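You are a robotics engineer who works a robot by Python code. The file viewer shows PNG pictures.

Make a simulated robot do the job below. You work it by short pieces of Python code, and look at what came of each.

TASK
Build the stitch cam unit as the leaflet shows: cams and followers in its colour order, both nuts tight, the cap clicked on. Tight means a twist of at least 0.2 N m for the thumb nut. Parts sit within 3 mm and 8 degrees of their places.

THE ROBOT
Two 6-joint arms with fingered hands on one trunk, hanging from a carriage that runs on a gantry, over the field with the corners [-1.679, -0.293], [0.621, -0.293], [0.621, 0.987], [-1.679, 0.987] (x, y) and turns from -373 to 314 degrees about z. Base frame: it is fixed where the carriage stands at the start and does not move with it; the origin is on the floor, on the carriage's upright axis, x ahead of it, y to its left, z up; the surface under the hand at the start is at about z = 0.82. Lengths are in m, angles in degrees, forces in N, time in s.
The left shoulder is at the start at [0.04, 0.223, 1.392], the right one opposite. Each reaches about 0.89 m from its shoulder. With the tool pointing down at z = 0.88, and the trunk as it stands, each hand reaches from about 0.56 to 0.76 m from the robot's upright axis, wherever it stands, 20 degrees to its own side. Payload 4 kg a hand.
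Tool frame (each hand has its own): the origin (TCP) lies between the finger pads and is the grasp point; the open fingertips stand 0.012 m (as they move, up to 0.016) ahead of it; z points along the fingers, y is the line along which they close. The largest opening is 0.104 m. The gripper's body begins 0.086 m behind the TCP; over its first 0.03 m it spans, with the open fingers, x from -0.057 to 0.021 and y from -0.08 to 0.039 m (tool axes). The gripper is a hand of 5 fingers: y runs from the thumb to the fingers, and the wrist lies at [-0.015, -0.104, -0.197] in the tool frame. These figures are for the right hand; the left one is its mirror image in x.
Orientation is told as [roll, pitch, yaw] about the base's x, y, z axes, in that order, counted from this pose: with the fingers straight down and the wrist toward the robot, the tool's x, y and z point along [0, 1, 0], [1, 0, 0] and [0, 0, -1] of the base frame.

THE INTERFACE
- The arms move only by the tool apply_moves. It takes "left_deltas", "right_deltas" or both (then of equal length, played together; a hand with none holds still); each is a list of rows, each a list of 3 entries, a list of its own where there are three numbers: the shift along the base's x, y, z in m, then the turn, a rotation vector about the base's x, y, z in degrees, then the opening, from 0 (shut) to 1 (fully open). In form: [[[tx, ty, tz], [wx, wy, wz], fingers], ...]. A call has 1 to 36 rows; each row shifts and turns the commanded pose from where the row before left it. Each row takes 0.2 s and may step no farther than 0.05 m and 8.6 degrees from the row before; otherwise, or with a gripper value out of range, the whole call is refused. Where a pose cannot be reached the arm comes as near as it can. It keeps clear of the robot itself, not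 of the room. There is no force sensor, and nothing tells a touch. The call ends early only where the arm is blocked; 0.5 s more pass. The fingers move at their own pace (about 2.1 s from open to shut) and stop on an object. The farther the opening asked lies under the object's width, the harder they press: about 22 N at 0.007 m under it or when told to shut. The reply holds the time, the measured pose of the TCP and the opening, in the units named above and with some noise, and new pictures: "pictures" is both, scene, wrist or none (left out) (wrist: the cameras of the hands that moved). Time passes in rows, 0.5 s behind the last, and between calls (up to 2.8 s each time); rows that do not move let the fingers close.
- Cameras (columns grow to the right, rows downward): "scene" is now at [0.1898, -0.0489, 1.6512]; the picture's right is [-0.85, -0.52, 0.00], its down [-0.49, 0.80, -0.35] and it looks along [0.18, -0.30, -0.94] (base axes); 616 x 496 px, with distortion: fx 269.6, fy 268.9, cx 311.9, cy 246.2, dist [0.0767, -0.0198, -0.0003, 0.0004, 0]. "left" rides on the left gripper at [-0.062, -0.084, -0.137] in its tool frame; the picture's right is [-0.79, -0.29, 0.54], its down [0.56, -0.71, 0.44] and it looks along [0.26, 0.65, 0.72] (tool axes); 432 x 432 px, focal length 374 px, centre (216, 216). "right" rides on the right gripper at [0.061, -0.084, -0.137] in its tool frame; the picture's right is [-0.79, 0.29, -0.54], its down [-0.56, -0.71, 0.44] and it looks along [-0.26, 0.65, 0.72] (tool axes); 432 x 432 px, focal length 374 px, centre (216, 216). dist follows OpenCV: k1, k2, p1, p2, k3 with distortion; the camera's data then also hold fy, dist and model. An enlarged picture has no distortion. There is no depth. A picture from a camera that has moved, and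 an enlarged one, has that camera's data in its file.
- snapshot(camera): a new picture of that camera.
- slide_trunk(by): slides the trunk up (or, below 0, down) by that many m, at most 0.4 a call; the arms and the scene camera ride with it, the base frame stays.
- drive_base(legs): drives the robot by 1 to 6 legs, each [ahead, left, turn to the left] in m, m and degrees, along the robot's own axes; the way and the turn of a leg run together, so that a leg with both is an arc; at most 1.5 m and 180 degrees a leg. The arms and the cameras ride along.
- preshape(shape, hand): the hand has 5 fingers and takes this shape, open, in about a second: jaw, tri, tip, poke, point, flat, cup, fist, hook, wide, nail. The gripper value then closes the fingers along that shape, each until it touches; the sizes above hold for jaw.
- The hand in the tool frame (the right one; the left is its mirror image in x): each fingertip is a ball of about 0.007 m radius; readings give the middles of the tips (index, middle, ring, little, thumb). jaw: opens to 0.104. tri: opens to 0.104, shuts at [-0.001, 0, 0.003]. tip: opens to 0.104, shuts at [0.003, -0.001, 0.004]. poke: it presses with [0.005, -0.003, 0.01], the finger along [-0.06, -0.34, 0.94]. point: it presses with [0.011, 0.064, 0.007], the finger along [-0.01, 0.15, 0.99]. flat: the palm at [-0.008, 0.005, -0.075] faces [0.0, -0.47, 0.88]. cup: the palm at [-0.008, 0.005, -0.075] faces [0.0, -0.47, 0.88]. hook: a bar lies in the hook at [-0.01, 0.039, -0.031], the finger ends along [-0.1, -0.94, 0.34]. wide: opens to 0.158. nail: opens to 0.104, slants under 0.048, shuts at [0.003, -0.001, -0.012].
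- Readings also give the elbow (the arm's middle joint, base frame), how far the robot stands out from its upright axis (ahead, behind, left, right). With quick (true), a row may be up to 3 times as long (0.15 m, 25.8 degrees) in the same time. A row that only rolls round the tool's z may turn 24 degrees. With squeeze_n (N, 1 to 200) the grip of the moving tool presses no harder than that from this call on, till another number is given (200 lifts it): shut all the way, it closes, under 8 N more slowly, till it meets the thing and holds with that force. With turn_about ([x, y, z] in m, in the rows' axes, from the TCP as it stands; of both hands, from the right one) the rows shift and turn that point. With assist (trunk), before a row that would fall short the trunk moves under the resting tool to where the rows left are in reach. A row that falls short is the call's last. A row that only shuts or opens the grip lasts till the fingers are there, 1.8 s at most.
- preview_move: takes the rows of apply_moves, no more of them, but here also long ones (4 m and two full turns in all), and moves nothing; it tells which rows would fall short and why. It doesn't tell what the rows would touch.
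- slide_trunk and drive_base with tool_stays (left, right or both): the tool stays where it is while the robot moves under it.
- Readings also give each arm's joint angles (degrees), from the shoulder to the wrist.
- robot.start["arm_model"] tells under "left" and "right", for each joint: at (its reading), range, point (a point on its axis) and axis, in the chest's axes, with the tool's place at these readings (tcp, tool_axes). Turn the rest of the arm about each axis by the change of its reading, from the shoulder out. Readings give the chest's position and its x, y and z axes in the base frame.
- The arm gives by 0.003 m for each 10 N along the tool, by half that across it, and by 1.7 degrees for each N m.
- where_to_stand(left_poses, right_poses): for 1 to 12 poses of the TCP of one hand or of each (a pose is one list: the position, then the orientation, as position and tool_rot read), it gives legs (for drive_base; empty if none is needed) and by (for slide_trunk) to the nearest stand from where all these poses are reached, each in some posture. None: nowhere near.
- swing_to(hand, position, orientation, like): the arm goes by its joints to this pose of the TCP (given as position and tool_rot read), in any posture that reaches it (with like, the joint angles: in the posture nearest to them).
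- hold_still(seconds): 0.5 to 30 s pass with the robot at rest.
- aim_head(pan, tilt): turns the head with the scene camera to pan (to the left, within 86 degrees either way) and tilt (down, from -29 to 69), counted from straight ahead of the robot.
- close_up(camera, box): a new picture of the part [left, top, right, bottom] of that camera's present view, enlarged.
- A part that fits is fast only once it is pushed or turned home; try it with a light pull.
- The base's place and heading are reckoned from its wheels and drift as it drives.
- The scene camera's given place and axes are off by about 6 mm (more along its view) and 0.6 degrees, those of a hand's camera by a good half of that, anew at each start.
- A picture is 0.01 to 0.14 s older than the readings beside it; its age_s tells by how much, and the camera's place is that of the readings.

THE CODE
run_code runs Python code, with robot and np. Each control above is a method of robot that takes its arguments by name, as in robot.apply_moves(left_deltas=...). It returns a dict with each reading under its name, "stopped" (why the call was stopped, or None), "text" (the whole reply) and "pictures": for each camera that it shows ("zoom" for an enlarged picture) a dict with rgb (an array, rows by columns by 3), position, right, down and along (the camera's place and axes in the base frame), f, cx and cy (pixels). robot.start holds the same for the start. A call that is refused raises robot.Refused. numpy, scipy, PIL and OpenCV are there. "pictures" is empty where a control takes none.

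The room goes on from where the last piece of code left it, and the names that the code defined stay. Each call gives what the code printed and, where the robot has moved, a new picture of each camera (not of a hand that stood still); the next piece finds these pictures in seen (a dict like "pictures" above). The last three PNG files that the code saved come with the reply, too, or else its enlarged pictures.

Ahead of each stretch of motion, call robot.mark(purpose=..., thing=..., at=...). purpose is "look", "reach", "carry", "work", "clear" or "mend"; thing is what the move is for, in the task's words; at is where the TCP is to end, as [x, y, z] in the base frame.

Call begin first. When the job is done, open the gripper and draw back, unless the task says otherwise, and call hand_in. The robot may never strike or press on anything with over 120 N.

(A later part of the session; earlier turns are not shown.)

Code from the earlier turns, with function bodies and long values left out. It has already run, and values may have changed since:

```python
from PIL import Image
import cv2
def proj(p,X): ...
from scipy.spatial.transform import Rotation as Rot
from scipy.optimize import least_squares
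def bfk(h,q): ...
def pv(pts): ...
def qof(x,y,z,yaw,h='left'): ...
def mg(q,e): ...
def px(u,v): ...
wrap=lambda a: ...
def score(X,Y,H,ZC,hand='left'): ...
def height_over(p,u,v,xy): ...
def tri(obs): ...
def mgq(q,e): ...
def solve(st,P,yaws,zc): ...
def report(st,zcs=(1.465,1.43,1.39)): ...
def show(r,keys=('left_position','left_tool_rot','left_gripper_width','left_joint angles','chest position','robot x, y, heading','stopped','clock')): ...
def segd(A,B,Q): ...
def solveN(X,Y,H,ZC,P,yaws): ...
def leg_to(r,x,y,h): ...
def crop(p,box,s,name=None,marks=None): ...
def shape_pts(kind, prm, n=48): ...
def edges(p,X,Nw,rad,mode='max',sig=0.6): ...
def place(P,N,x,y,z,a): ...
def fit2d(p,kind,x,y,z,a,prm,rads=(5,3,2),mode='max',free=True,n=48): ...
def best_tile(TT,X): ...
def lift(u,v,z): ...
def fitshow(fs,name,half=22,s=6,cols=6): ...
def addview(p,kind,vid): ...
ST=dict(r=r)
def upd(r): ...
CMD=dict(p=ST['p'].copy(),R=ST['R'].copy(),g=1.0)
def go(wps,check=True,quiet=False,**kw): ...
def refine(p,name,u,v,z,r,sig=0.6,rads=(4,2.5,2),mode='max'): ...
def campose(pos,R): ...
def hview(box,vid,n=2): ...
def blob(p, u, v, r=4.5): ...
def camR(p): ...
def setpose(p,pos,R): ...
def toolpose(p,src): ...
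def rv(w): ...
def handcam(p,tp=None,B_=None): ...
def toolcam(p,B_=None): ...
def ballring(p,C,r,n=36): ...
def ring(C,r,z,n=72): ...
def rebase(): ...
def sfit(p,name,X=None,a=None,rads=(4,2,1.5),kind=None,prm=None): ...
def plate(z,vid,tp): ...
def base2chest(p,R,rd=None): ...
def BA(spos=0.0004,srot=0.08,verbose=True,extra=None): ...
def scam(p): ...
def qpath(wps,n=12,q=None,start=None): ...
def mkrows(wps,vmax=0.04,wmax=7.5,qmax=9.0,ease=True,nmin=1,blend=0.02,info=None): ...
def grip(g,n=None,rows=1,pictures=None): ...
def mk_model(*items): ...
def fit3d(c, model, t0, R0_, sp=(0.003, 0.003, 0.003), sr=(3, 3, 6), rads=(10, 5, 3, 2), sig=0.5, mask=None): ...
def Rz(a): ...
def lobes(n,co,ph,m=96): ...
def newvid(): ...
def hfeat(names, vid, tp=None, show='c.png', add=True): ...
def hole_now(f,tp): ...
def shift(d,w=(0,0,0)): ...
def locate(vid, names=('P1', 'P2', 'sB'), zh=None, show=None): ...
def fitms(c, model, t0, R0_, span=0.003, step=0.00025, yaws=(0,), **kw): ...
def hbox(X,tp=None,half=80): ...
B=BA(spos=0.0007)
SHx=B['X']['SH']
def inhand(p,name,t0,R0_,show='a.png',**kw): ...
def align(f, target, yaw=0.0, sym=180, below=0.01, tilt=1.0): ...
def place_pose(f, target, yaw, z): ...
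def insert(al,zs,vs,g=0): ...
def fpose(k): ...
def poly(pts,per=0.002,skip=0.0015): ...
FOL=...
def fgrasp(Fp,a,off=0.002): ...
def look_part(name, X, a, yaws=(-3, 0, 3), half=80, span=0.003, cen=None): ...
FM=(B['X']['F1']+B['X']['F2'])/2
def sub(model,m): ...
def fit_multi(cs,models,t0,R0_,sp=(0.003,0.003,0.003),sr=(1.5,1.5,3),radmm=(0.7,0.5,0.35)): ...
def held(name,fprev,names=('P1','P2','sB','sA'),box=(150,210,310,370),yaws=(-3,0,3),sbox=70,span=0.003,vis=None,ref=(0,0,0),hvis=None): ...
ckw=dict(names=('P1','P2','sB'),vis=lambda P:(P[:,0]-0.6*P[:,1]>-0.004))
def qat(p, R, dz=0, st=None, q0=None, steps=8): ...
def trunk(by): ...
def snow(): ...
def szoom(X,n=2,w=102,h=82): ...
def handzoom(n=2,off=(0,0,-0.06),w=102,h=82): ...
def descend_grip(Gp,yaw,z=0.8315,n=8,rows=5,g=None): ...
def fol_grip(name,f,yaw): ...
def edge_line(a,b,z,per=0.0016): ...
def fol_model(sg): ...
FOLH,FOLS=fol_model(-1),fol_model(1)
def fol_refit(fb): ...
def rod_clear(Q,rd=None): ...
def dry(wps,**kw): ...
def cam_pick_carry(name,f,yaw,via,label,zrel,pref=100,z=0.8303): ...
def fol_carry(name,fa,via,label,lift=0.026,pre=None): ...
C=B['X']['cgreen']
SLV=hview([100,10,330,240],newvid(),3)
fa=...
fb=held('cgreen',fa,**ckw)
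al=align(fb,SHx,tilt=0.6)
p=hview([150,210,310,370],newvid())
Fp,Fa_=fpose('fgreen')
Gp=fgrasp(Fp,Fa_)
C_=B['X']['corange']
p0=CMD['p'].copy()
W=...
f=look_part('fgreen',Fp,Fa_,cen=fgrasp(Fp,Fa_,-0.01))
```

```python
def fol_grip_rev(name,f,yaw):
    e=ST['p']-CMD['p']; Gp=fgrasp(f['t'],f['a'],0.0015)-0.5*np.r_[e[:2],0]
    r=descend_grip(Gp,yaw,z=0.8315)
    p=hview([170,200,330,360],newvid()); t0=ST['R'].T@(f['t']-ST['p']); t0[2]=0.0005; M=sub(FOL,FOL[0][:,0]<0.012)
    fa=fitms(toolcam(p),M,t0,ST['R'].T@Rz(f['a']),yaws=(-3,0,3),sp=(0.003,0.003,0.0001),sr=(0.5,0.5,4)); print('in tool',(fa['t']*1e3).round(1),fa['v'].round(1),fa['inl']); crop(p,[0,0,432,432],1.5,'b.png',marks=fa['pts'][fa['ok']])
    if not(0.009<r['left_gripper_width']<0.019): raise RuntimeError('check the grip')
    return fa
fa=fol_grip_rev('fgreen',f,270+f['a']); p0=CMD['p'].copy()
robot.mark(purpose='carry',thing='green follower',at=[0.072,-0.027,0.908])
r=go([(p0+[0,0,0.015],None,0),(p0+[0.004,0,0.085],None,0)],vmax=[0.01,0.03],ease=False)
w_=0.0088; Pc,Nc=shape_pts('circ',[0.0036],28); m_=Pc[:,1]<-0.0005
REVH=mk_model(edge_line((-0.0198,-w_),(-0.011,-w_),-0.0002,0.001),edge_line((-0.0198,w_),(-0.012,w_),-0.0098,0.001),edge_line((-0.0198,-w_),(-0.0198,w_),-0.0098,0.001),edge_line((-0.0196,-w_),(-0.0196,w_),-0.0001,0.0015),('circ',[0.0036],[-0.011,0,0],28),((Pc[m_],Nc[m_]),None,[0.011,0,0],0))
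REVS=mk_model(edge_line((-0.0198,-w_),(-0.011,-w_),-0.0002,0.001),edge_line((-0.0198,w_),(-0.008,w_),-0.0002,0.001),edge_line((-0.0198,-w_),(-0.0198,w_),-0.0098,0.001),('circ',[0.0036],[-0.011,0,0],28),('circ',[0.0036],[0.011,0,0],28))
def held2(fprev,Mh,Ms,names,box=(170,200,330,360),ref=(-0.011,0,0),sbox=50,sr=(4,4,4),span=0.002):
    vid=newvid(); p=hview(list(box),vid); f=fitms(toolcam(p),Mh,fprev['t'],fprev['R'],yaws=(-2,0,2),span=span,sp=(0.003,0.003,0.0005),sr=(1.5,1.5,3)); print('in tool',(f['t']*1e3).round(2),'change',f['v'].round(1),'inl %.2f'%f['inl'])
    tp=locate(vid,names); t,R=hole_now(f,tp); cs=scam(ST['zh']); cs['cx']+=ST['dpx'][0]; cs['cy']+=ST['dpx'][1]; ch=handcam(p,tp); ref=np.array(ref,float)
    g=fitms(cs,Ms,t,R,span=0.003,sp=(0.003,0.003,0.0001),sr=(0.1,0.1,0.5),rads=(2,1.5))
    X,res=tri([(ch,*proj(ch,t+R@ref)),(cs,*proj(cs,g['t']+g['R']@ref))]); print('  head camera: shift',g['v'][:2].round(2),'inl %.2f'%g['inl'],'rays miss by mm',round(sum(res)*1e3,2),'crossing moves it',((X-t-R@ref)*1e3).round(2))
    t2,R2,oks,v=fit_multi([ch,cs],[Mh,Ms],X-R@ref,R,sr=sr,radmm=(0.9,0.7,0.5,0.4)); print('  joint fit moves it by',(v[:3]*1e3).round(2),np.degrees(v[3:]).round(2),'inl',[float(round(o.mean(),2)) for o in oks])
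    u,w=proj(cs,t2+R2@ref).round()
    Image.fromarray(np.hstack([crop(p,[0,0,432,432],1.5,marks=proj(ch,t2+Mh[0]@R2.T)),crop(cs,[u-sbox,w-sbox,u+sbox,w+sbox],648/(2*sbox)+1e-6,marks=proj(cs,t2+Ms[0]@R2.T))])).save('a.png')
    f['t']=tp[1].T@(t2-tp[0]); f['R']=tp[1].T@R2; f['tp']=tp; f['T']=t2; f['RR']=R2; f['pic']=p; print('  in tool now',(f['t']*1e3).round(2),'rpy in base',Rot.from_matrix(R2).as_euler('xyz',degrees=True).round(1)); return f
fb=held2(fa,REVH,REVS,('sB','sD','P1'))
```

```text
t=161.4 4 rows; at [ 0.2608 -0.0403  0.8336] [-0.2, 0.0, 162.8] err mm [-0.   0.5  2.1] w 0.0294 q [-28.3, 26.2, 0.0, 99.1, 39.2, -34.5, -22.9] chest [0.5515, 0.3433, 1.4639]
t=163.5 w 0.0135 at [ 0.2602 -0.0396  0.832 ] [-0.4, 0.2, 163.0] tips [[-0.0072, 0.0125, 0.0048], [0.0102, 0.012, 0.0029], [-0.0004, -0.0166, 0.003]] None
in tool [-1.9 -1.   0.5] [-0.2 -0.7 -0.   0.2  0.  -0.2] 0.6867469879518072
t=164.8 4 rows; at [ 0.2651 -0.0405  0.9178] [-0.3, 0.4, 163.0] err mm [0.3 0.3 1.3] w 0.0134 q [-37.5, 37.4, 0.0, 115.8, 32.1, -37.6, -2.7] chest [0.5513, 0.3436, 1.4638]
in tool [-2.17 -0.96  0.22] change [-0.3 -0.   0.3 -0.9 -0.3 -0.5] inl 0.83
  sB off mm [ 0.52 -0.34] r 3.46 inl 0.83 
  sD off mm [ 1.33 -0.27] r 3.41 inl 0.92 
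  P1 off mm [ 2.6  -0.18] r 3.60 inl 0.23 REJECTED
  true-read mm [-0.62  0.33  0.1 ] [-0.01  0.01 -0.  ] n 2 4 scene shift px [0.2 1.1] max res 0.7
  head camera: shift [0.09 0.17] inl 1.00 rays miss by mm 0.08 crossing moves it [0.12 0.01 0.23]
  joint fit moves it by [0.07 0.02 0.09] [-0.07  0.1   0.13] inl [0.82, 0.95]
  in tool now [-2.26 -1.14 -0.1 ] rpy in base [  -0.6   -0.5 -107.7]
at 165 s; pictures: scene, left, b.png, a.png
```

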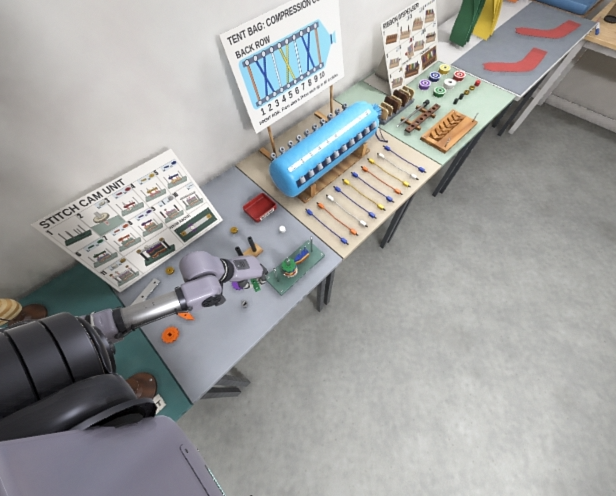

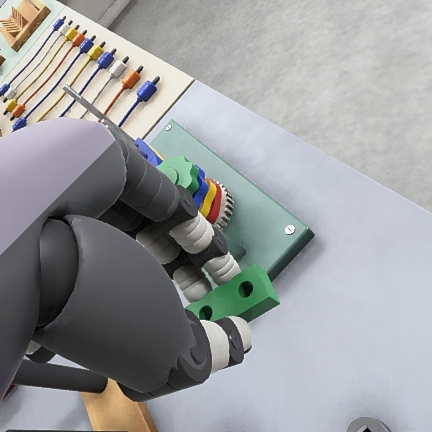

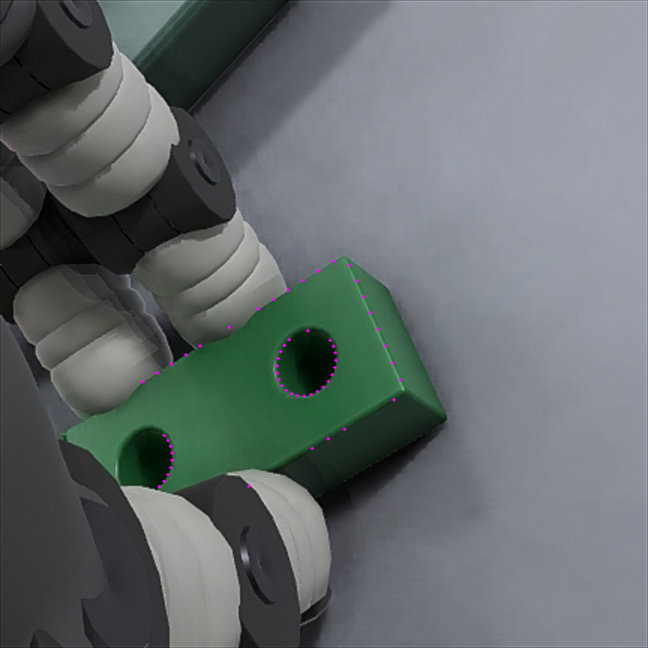

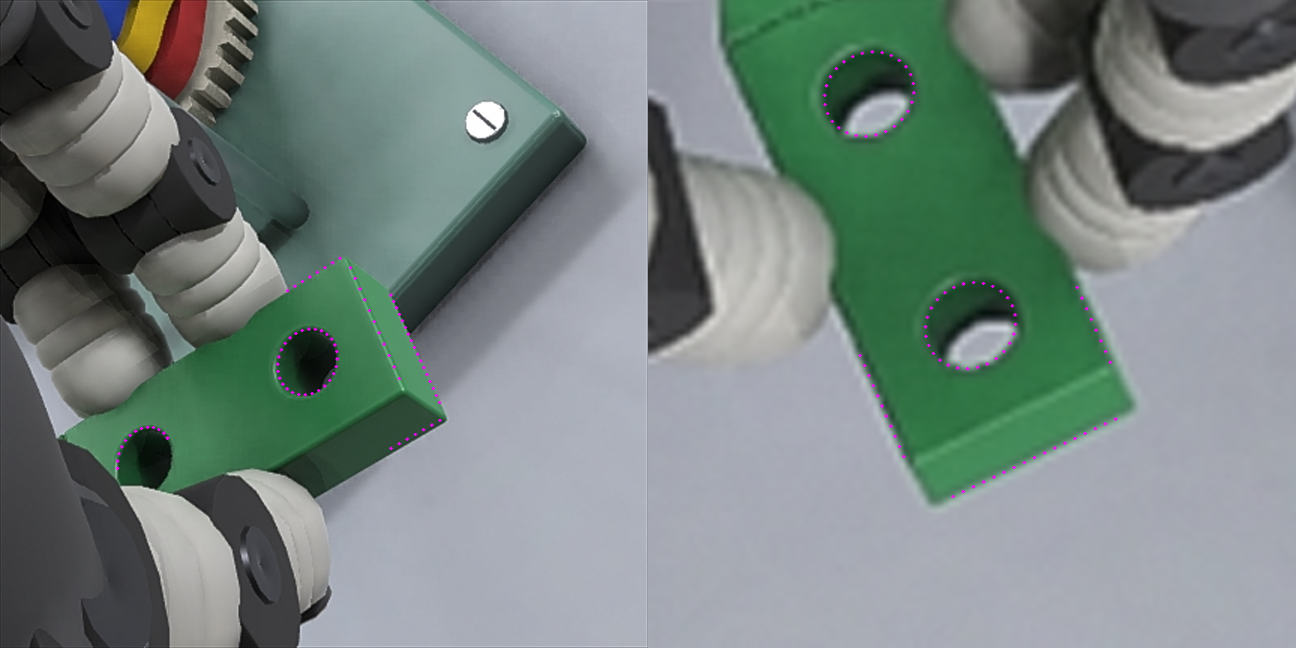

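```python
def locate_h(vid,names,show='c.png'):
    ob=hfeat(names,vid,show=show); t0,R0_=ST['p'],ST['R']
    def f(x):
        tp=(t0+x[:3],rv(x[3:])@R0_); r=[x[:3]/0.001,x[3:]/np.radians(0.1)]
        for p,n,u,v,s in ob: r.append((proj(handcam(p,tp),B['X'][n])-[u,v])/1.5)
        return np.concatenate(r)
    res=least_squares(f,np.zeros(6),x_scale=1e-3,loss='soft_l1'); x=res.x; sd=np.sqrt(np.diag(np.linalg.inv(res.jac.T@res.jac)))
    print('  true-read mm',(x[:3]*1e3).round(2),np.degrees(x[3:]).round(2),'sd',(sd[:3]*1e3).round(2),'n',len(ob),'max res %.1f'%(np.abs(res.fun[6:]).max() if ob else 0)); ST['ob']=ob
    return t0+x[:3],rv(x[3:])@R0_
def held1(fprev,Mh,names,box=(170,200,330,360)):
    vid=newvid(); p=hview(list(box),vid); c=toolcam(p); t,R,oks,v=fit_multi([c],[Mh],fprev['t'],fprev['R'],sp=(0.001,0.001,0.0002),sr=(0.7,0.7,1.5),radmm=(1.0,0.7,0.5,0.4))
    print('in tool',(t*1e3).round(2),'change',(v[:3]*1e3).round(2),np.degrees(v[3:]).round(1),'inl %.2f'%oks[0].mean()); crop(p,[0,0,432,432],1.5,'a.png',marks=proj(c,t+Mh[0]@R.T))
    tp=locate_h(vid,names); f=dict(t=t,R=R,tp=tp,pic=p); f['T'],f['RR']=hole_now(f,tp); return f
pp,a=place_pose(fb,FM,0,0.940); a=a%360; print(pp,a)
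W=[((0.268,-0.04,0.965),175,0),((0.20,-0.005,0.982),215,0),((0.10,-0.015,0.98),a-6,0),(np.r_[pp[:2],0.968],a,0),(pp,a,0)]
r=go(W,vmax=[0.03,0.04,0.04,0.03,0.015],qmax=7,wmax=8,blend=0.01)
fc=held1(fb,REVH,('P2','sC','sD')); al=align(fc,FM,sym=360,tilt=0.6)
zh=handzoom(off=(0,0,-0.02),n=1); crop(zh,[0,0,616,500],1.4,'b.png');
```

```text
[ 0.0725 -0.0277  0.9399] 270.6826329068567
t=169.1 19 rows; at [ 0.0706 -0.0265  0.9411] [-0.2, 0.5, -89.2] err mm [-1.9  1.2  1.2] w 0.0135 q [15.2, -1.3, 0.0, 73.4, -37.7, -89.0, 91.4] chest [0.5513, 0.3434, 1.4638]
in tool [-2.37 -1.38 -0.11] change [-0.12 -0.25 -0.01] [ 0.5 -1.3 -1.1] inl 0.82
  P2 off mm [-0.93  3.02] r 2.15 inl 0.44 REJECTED
  sC off mm [0.04 0.79] r 3.44 inl 0.54 REJECTED
  true-read mm [0. 0. 0.] [0. 0. 0.] sd [1. 1. 1.] n 0 max res 0.0
  off mm [-2.12  1.47] yaw 1.2 tilt [ 0.  -0.5] lower face z 0.9312
at 169 s; pictures: scene, left, a.png, c.png, b.png
```

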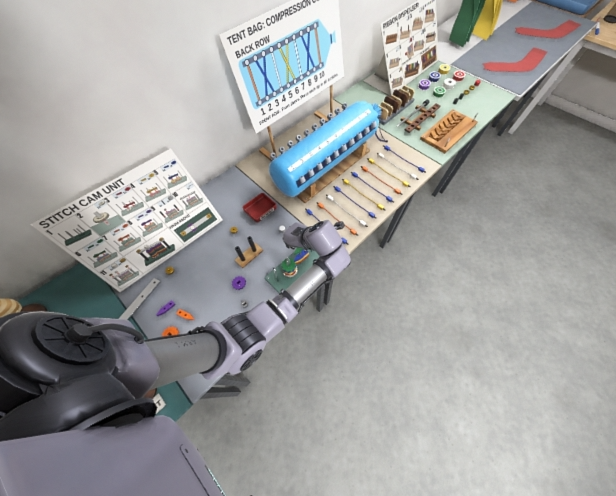

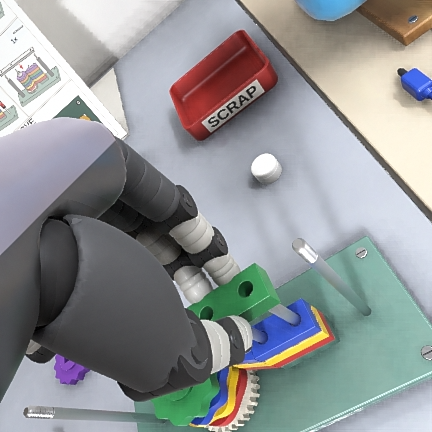

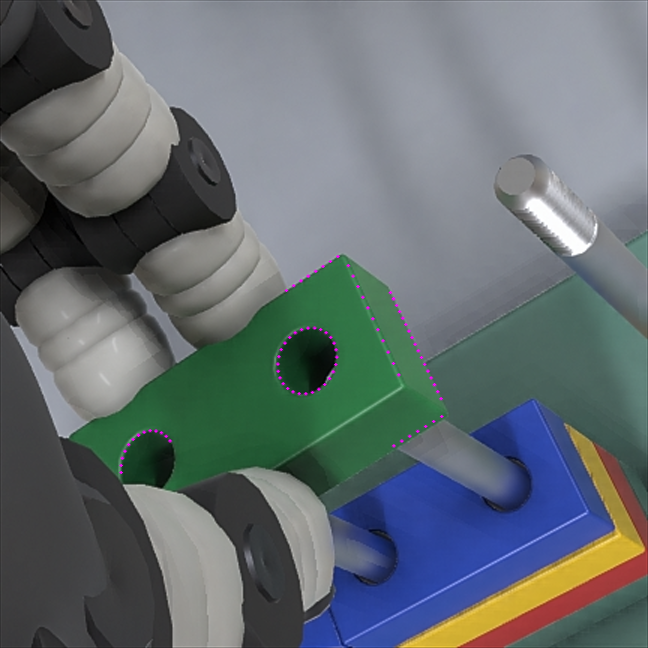

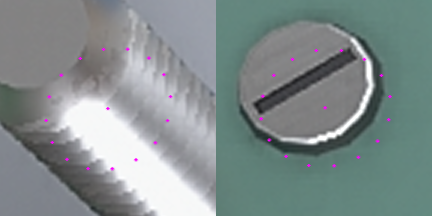

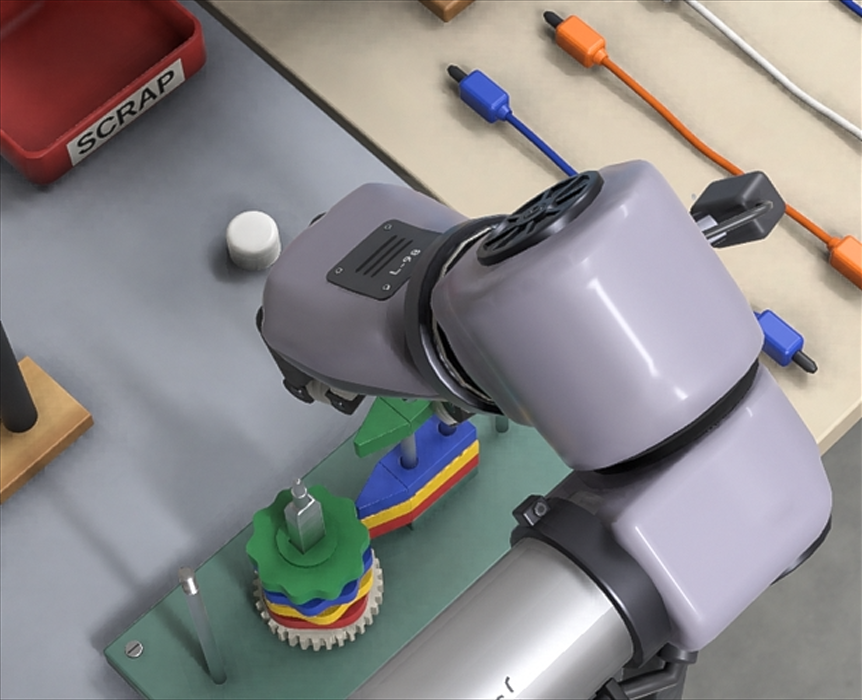

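```python
def hzooms(names,half=27,s=0.75):
    vid=newvid(); c0=handcam(dict(f=374.4,cx=216,cy=216),(ST['p'],ST['R'])); Z={}; ims=[]
    for n in names:
        u,v=proj(c0,B['X'][n]); x0=int(np.clip(u-36,0,360)); y0=int(np.clip(v-36,0,360)); p=hview([x0,y0,x0+72,y0+72],vid); Z[n]=p
        im=p['rgb'].copy(); uv=proj(handcam(p,(ST['p'],ST['R'])),B['X'][n]); cv2.circle(im,(int(uv[0]),int(uv[1])),2,(255,0,255),-1); ims.append(im); print(n,'predicted',uv.round(1))
    Image.fromarray(np.hstack(ims)).save('a.png'); return Z
Z=hzooms(['P2','sC','P1','sD'])
```

```text
P2 predicted [219.1 217. ]
sC predicted [216.1 219.1]
P1 predicted [161.4 318.1]
sD predicted [419.  221.9]
at 169 s; pictures: a.png
```

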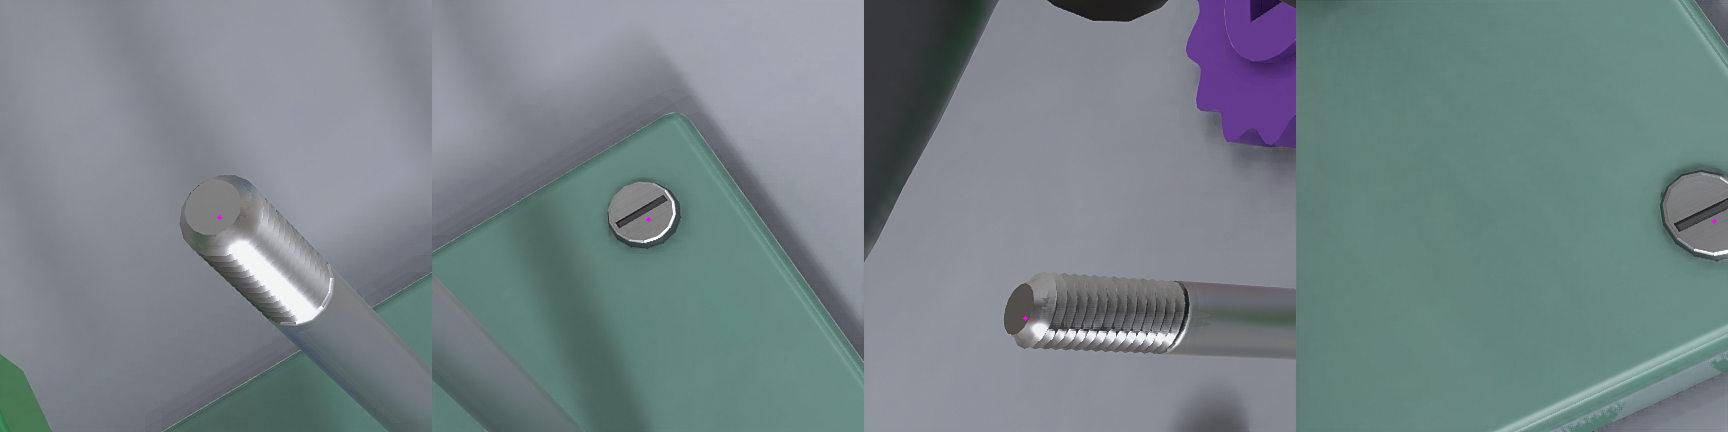

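```python
def locate_picks(Z,picks):
    t0,R0_=ST['p'],ST['R']
    def f(x):
        tp=(t0+x[:3],rv(x[3:])@R0_); r=[x[:3]/0.001,x[3:]/np.radians(0.1)]
        for n,(u,v,s) in picks.items(): r.append((proj(handcam(Z[n],tp),B['X'][n])-[u,v])/s)
        return np.concatenate(r)
    res=least_squares(f,np.zeros(6),x_scale=1e-3,loss='soft_l1'); x=res.x; sd=np.sqrt(np.diag(np.linalg.inv(res.jac.T@res.jac)))
    print('  true-read mm',(x[:3]*1e3).round(2),np.degrees(x[3:]).round(2),'sd',(sd[:3]*1e3).round(2),'res',res.fun[6:].round(1)); return t0+x[:3],rv(x[3:])@R0_
fc['tp']=locate_picks(Z,dict(P2=(212.5,207,2),sC=(209.5,211.5,2),P1=(155,309.5,2),sD=(410,211,4))); fc['T'],fc['RR']=hole_now(fc,fc['tp'])
def sreg(zh,names=('sA','sB','sC','sD')):
    c=scam(zh); sob=[]
    for k in names:
        u,v=proj(c,B['X'][k])
        if 12<u<604 and 12<v<488:
            f=sfit(zh,k,rads=(2.5,2,1.5))
            if f['inl']>0.75: sob.append(f['uv']-[u,v])
    d=np.median(sob,0) if sob else np.zeros(2); c['cx']+=d[0]; c['cy']+=d[1]; print('  scene reg',d.round(1),len(sob)); return c
cs=sreg(zh); NOSE=sub(FOLS,FOLS[0][:,0]>0.021)
g=fitms(cs,NOSE,fc['T'],fc['RR'],span=0.002,sp=(0.003,0.003,0.0001),sr=(0.1,0.1,0.1),rads=(2,1.5)); print('nose in head camera: shift',g['v'].round(2),g['inl'])
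u,v=proj(cs,fc['T']+[0.025,0,0]).round(); crop(zh,[u-50,v-50,u+50,v+50],6,'a.png',marks=proj(cs,fc['T']+NOSE[0]@fc['RR'].T))
al=align(fc,FM,sym=360,tilt=0.6)
```

```text
true-read mm [-0.03  0.72 -0.48] [ 0.07  0.04 -0.01] sd [0.13 0.14 0.22] res [-0.4 -0.3  0.2  0.3  0.2  0.   0.3  0.4]
  scene reg [-0.3 -0.7] 1
nose in head camera: shift [1.49 0.01 0.   0.   0.   0.  ] 0.9333333333333333
  off mm [-2.16  2.2 ] yaw 1.2 tilt [-0.  -0.5] lower face z 0.9307
at 169 s; pictures: a.png
```

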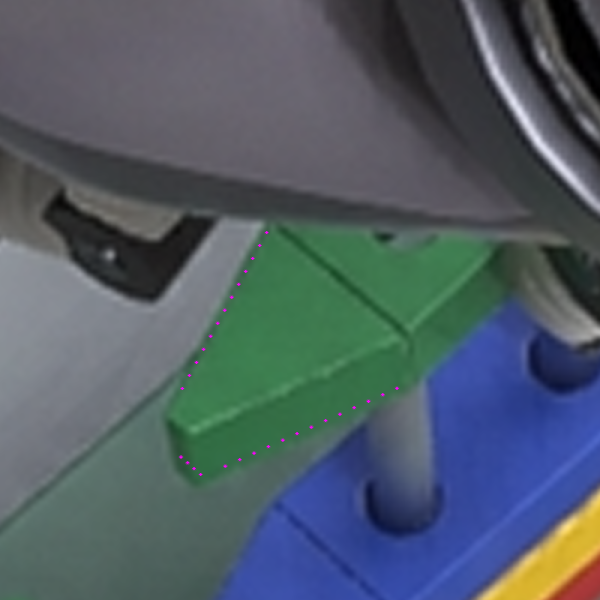

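```python
ch=handcam(fc['pic'],fc['tp'])
t2,R2,oks,v=fit_multi([ch,cs],[REVH,sub(FOLS,FOLS[0][:,0]>0.018)],fc['T'],fc['RR'],sp=(0.002,0.002,0.001),sr=(3,3,3),radmm=(1.0,0.8,0.6,0.4)); print((v[:3]*1e3).round(2),np.degrees(v[3:]).round(2),[o.mean() for o in oks])
u,w=proj(cs,t2+[0.025,0,0]).round()
Image.fromarray(np.hstack([crop(fc['pic'],[0,0,432,432],1.5,marks=proj(ch,t2+REVH[0]@R2.T)),crop(cs,[u-50,w-50,u+50,w+50],6.48+1e-6,marks=proj(cs,t2+NOSE[0]@R2.T))])).save('a.png')
fd=dict(fc); fd['T'],fd['RR']=t2,R2; al=align(fd,FM,sym=360,tilt=0.6)
```

```text
[ 0.3  -0.37 -0.55] [ 0.71  1.18 -0.73] [np.float64(0.7976190476190477), np.float64(0.4375)]
  off mm [-2.07  1.95] yaw 0.5 tilt [-0.5 -1.2] lower face z 0.9302
at 169 s; pictures: a.png
```

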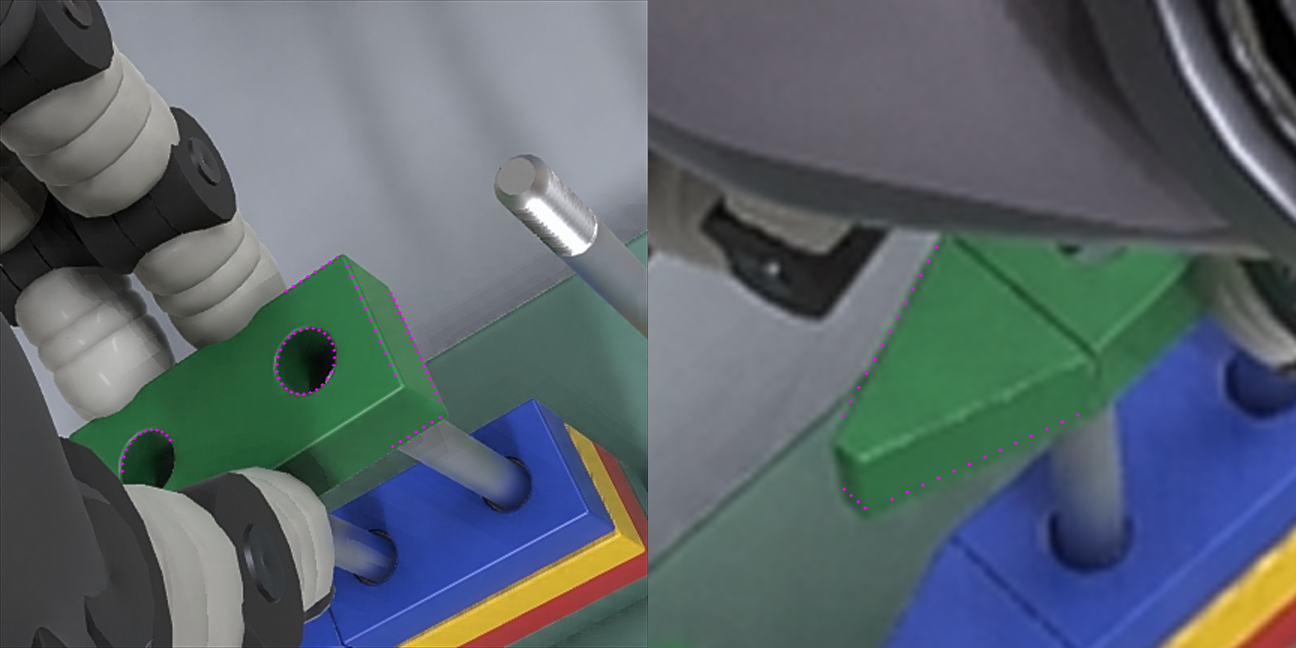

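```python
al=align(fd,FM,sym=360,tilt=0.4)
r=insert(al,[0.933,0.921,0.901],[0.004,0.006,0.010])
p=hview([170,200,330,360],newvid()); crop(p,[0,0,432,432],1.5,'a.png')
C=B['X']['corange']; ca=97.6; p0=CMD['p'].copy()
```

```text
off mm [-2.07  1.95] yaw 0.5 tilt [-0.3 -0.8] lower face z 0.9302
t=170.8 7 rows; at [ 0.0732 -0.0295  0.903 ] [0.5, 0.0, -89.7] err mm [-1.2  0.1  2. ] w 0.0135 q [15.3, -1.1, 0.0, 65.7, -38.5, -83.3, 95.3] chest [0.5511, 0.3435, 1.4638]
at 171 s; pictures: scene, left, a.png
```

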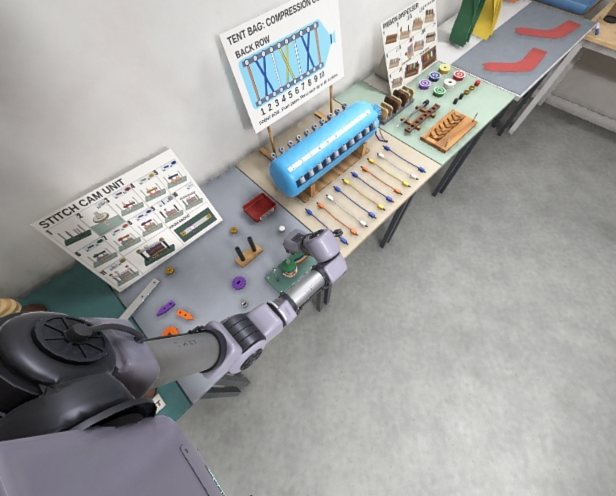

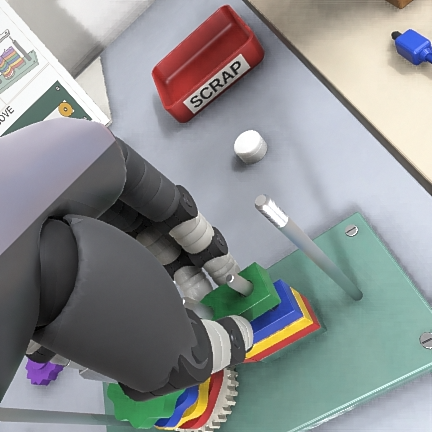

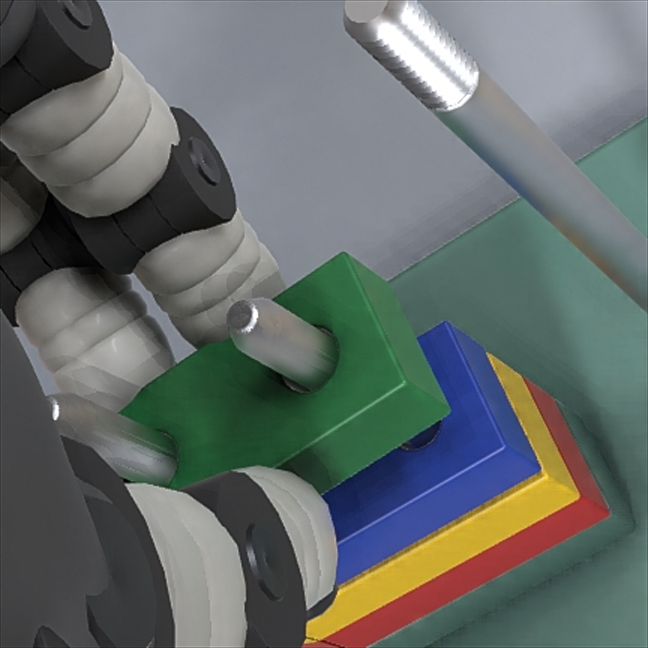

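```python
OV=[((0.15,-0.02,0.98),200),((0.23,-0.04,0.978),135),((0.35,-0.085,0.93),80),((0.48,-0.12,0.885),38)]
W=[(np.r_[p0[:2],0.977],None,0.3)]+[(v,y,0.55) for v,y in OV]+[((C[0],C[1],0.872),24,0.55),((C[0],C[1],0.855),24,0.55)]
dry(W,qmax=7); print(qat([C[0],C[1],0.831],24),rod_clear(qat([C[0],C[1],0.831],24)[0])); assert rod_clear(ST['Q']).min()>0.1 and ST['worst']<1e-3
robot.mark(purpose='clear',thing='green follower',at=[0.072,-0.027,0.975])
r=grip(0.27,rows=1)
robot.mark(purpose='reach',thing='orange cam',at=[C[0],C[1],0.831])
r=go(W,vmax=[0.03,0.04,0.04,0.04,0.04,0.03,0.014],qmax=7,wmax=8.2,blend=0.01)
f=look_part('corange',C,ca)
zs=szoom(np.r_[0.11,-0.027,0.86]); crop(zs,[130,70,490,430],2,'b.png');
```

```text
37 rows; q min [ -51.   -1.    0.   65.  -39.  -94. -154.] max [ 16.  65.   0. 120.  96. -41.  95.] end [ -48.   46.    0.  102.   59.  -83. -154.] ik err 0.0000 rod [0.117 0.117 0.148 0.252 0.164 0.258]
   every row is in reach
(array([ -43.,   41.,    0.,   96.,   54.,  -85., -158.]), 0.0) [0.152 0.124 0.125 0.259 0.169 0.262]
t=172.2 w 0.0262 at [ 0.075  -0.0291  0.9017] [0.5, 0.0, -89.7] tips [[-0.0073, 0.0211, 0.005], [0.0096, 0.0206, 0.0037], [0.0, -0.0222, 0.0033]] None
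t=180.0 36 rows; at [ 0.5505 -0.1359  0.855 ] [-0.2, 0.2, 24.2] err mm [-2.1  0.5  0. ] w 0.0564 q [-48.0, 46.5, 0.0, 102.0, 58.9, -82.9, -153.4] chest [0.5513, 0.3434, 1.4638]
corange seen off mm [ 0.16  0.49 -0.17] yaw 97.8 inl 0.81
at 180 s; pictures: scene, left, a.png, b.png
```

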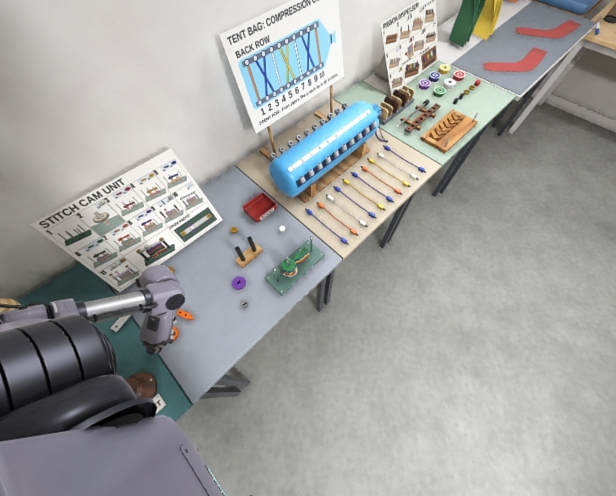

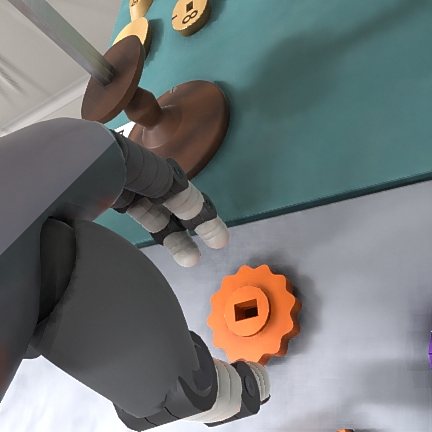

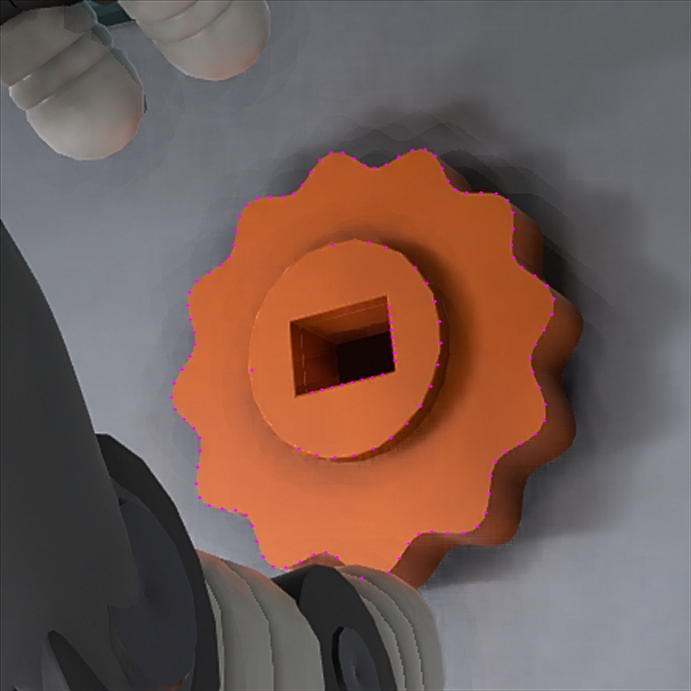

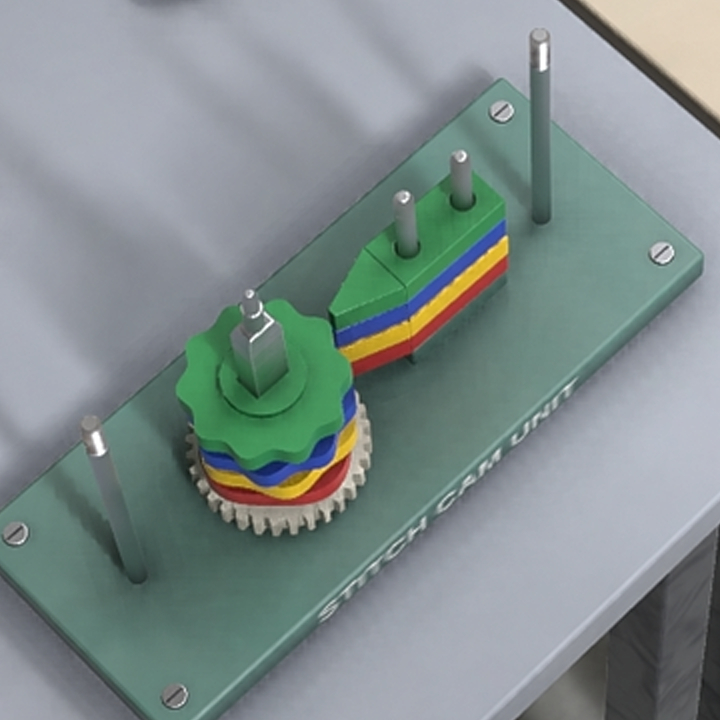

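```python
f['a']-=180; f['t']=f['t']+[0.001,0,0]
fa=cam_pick_carry('corange',f,24,[((0.48,-0.12,0.885),38),((0.35,-0.075,0.93),80),((0.245,-0.04,0.975),None)],'orange cam',0.897)
fb=held('corange',fa,**ckw); al=align(fb,SHx,tilt=0.6)
```

```text
t=181.2 4 rows; at [ 0.553  -0.1367  0.8312] [-0.2, -0.1, 24.3] err mm [-0.7 -0.8  0.9] w 0.0563 q [-43.3, 41.0, 0.0, 96.2, 54.5, -85.2, -157.6] chest [0.5513, 0.3433, 1.464]
t=182.7 w 0.0451 at [ 0.5551 -0.1373  0.833 ] [-0.3, -0.2, 24.3] tips [[-0.0079, 0.0294, 0.0048], [0.0104, 0.0281, 0.0037], [0.0002, -0.0334, 0.0027]] None
corange in tool: t [ 0.03 -0.84  0.11] change [ 1.74  0.36  1.39 -0.59 -0.28  0.34] sd [0.17 0.14 0.32 0.28 0.23 0.17] inl 0.62
[ 0.1377 -0.0259  0.9601] 106.1258101288678
t=183.8 3 rows; at [ 0.5539 -0.1371  0.8577] [-0.1, 0.3, 24.3] err mm [ 0.2 -1.2  1.4] w 0.0414 q [-48.8, 47.0, 0.0, 102.6, 59.1, -82.3, -152.9] chest [0.5513, 0.3435, 1.4638]
t=187.9 18 rows; at [ 0.1361 -0.0263  0.9614] [-0.3, 0.0, 106.1] err mm [-1.6 -0.4  1.3] w 0.0411 q [3.9, 33.8, 0.0, 94.1, 69.2, -85.6, -71.2] chest [0.5513, 0.3434, 1.4638]
corange in tool [ 0.39 -1.52 -0.52] change [-0.2 -0.8  0.6 -0.2  0.5 -0.7] inl 0.57
  P1 off mm [-0.73 -0.59] r 1.98 inl 1.00 
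  P2 off mm [ 1.92 -0.84] r 2.10 inl 0.04 REJECTED
  sB off mm [-0.92 -0.67] r 3.45 inl 0.79 
  true-read mm [0.77 0.34 0.61] [ 0.02 -0.07 -0.  ] n 2 4 scene shift px [ 0.  -0.4] max res 0.4
  head camera: shift [-0.16  0.72] inl 0.76 rays miss by mm 0.12 crossing moves it [-0.43  0.36 -0.82]
  joint fit moves it by [ 0.02 -0.02  0.07] [ 0.45  0.39 -0.01] inl [0.56, 0.73]
  off mm [-0.86 -0.59] yaw -0.8 tilt [ 0.3 -0.3] lower face z 0.9518
at 188 s; pictures: scene, left, b.png, a.png
```

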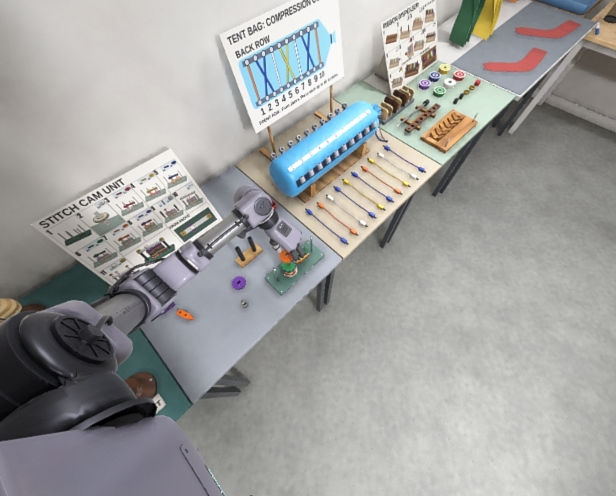

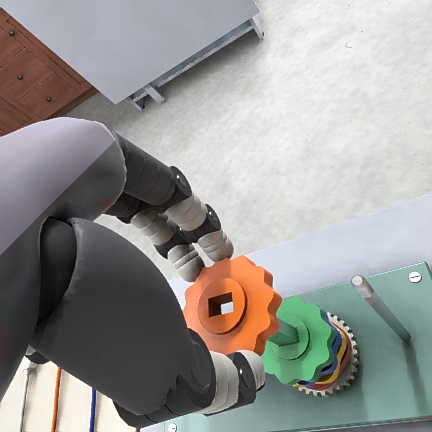

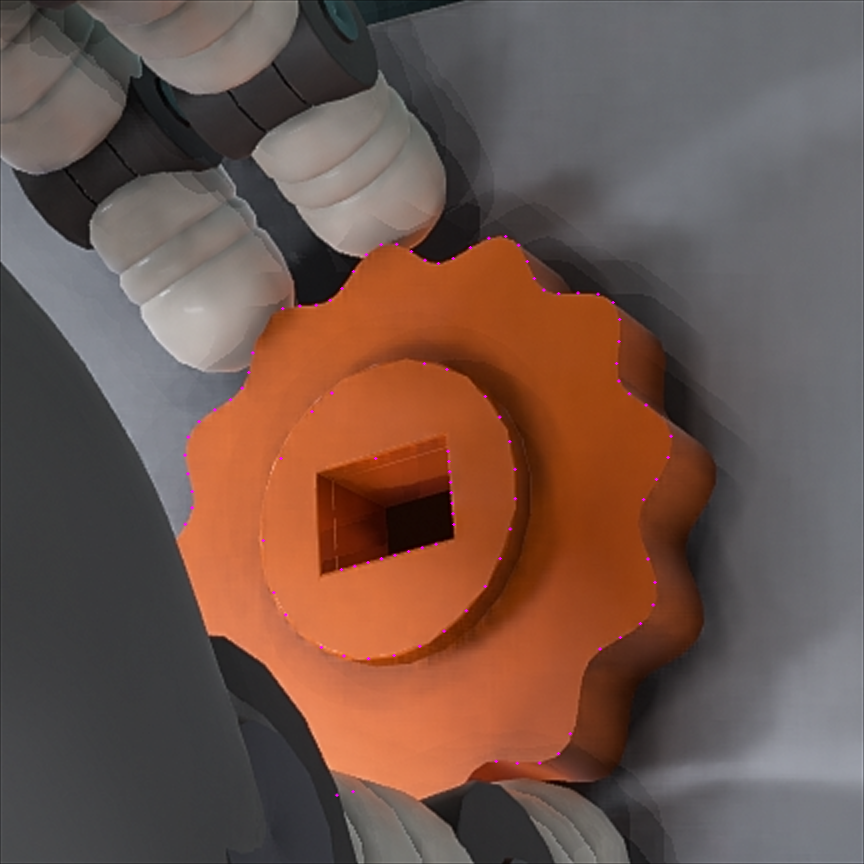

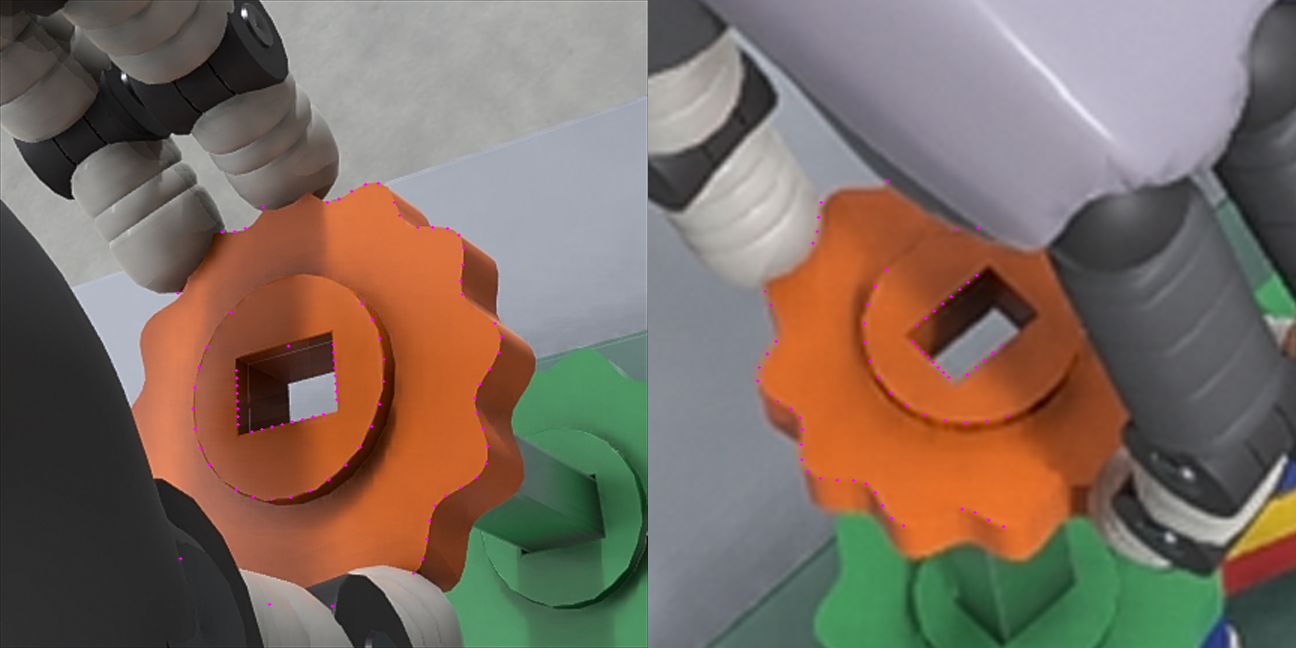

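```python
r=insert(al,[0.936,0.921,0.896],[0.012,0.007,0.012])
p=hview([150,210,310,370],newvid()); fc=inhand(p,'corange',fb['t'],fb['R'],span=0.001,show='c.png')
assert ST['p'][2]<0.901 and abs(fc['v'][2])<1.8 and fc['inl']>0.45
Fp,Fa_=fpose('forange'); Gp=fgrasp(Fp,Fa_,0.0015); p0=CMD['p'].copy()
W=[(np.r_[p0[:2],0.977],None,0.52),((0.24,-0.05,0.974),85,0.35),((0.36,-0.11,0.92),55,0.28),((0.45,-0.15,0.885),30,0.28),((Gp[0],Gp[1],0.872),Fa_-90+1,0.28),((Gp[0],Gp[1],0.855),Fa_-90+1,0.28)]
dry(W,qmax=7); assert rod_clear(ST['Q']).min()>0.1 and ST['worst']<1e-3
robot.mark(purpose='clear',thing='orange cam',at=[0.137,-0.027,0.975])
r=grip(0.52,rows=1)
robot.mark(purpose='reach',thing='orange follower',at=[Gp[0],Gp[1],0.832])
r=go(W,vmax=[0.03,0.04,0.04,0.04,0.03,0.014],qmax=7,wmax=8.2,blend=0.01)
f=look_part('forange',Fp,Fa_,cen=fgrasp(Fp,Fa_,-0.01))
```

```text
t=189.7 7 rows; at [ 0.138  -0.0258  0.8989] [-0.7, -0.1, 106.7] err mm [-0.5 -0.5  2.9] w 0.0412 q [6.1, 28.2, 0.0, 82.0, 64.7, -82.2, -80.2] chest [0.5511, 0.3432, 1.4641]
corange in tool: t [ 0.13 -1.5  -1.81] change [ 0.62 -0.26  2.05 -0.71  0.33 -0.01] sd [0.18 0.14 0.32 0.28 0.36 0.17] inl 0.56
Traceback (most recent call last):
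  File "code85", line 4, in <module>
    assert ST['p'][2]<0.901 and abs(fc['v'][2])<1.8 and fc['inl']>0.45
           ^^^^^^^^^^^^^^^^^^^^^^^^^^^^^^^^^^^^^^^^^^^^^^^^^^^^^^^^^^^
AssertionError
at 190 s; pictures: scene, left, c.png
```

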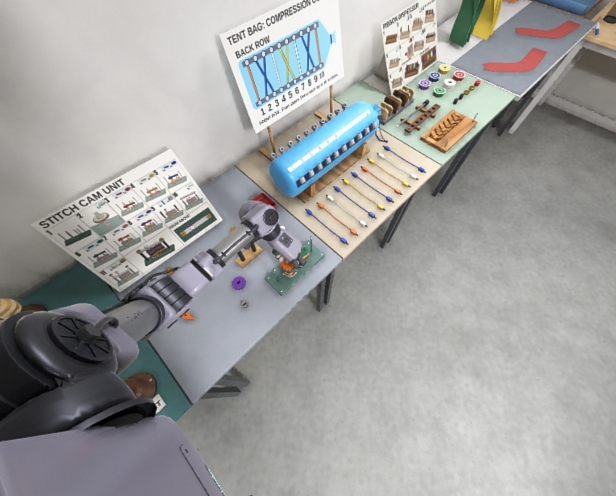

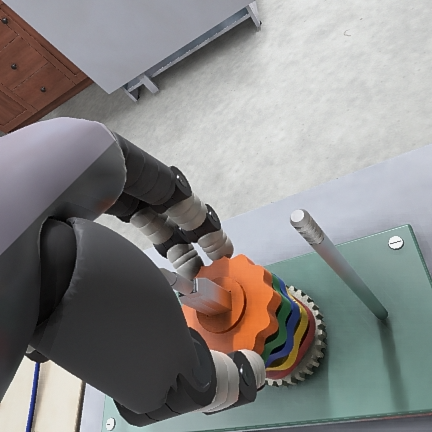

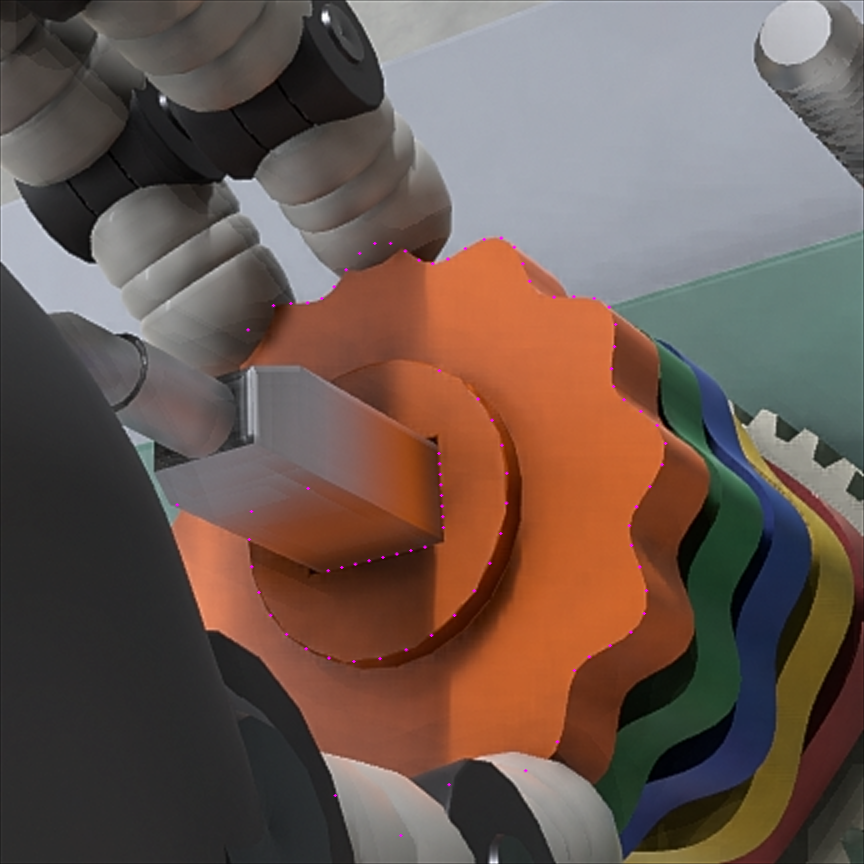

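```python
Fp,Fa_=fpose('forange'); Gp=fgrasp(Fp,Fa_,0.0015); p0=CMD['p'].copy()
W=[(np.r_[p0[:2],0.977],None,0.52),((0.24,-0.05,0.974),85,0.35),((0.36,-0.11,0.92),55,0.28),((0.45,-0.15,0.885),30,0.28),((Gp[0],Gp[1],0.872),Fa_-90+1,0.28),((Gp[0],Gp[1],0.855),Fa_-90+1,0.28)]
dry(W,qmax=7); assert rod_clear(ST['Q']).min()>0.1 and ST['worst']<1e-3
robot.mark(purpose='clear',thing='orange cam',at=[0.137,-0.027,0.975])
r=grip(0.52,rows=1)
robot.mark(purpose='reach',thing='orange follower',at=[Gp[0],Gp[1],0.832])
r=go(W,vmax=[0.03,0.04,0.04,0.04,0.03,0.014],qmax=7,wmax=8.2,blend=0.01)
f=look_part('forange',Fp,Fa_,cen=fgrasp(Fp,Fa_,-0.01))
zs=szoom(np.r_[0.11,-0.027,0.86]); crop(zs,[130,70,490,430],2,'b.png');
```

```text
16 rows; q min [ -38.   28.    0.   82.   57.  -93. -159.] max [  6.  52.   0. 105.  86. -82. -69.] end [ -35.   45.    0.   95.   57.  -93. -159.] ik err 0.0000 rod [0.163 0.159 0.172 0.322 0.233 0.327]
   every row is in reach
t=191.2 w 0.0541 at [ 0.1385 -0.0247  0.8952] [-0.7, 0.0, 106.9] tips [[-0.0092, 0.0345, 0.0038], [0.0105, 0.0336, 0.0035], [-0.0004, -0.0346, 0.0031]] None
t=195.0 16 rows; at [ 0.4886 -0.1621  0.8555] [-0.3, 0.5, 21.7] err mm [0.2 0.4 0.5] w 0.0302 q [-35.9, 44.9, 0.0, 95.6, 57.1, -91.9, -158.2] chest [0.5513, 0.3434, 1.4638]
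forange seen off mm [0.63 0.55 0.3 ] yaw 110.7 inl 0.61
at 195 s; pictures: scene, left, a.png, b.png
```

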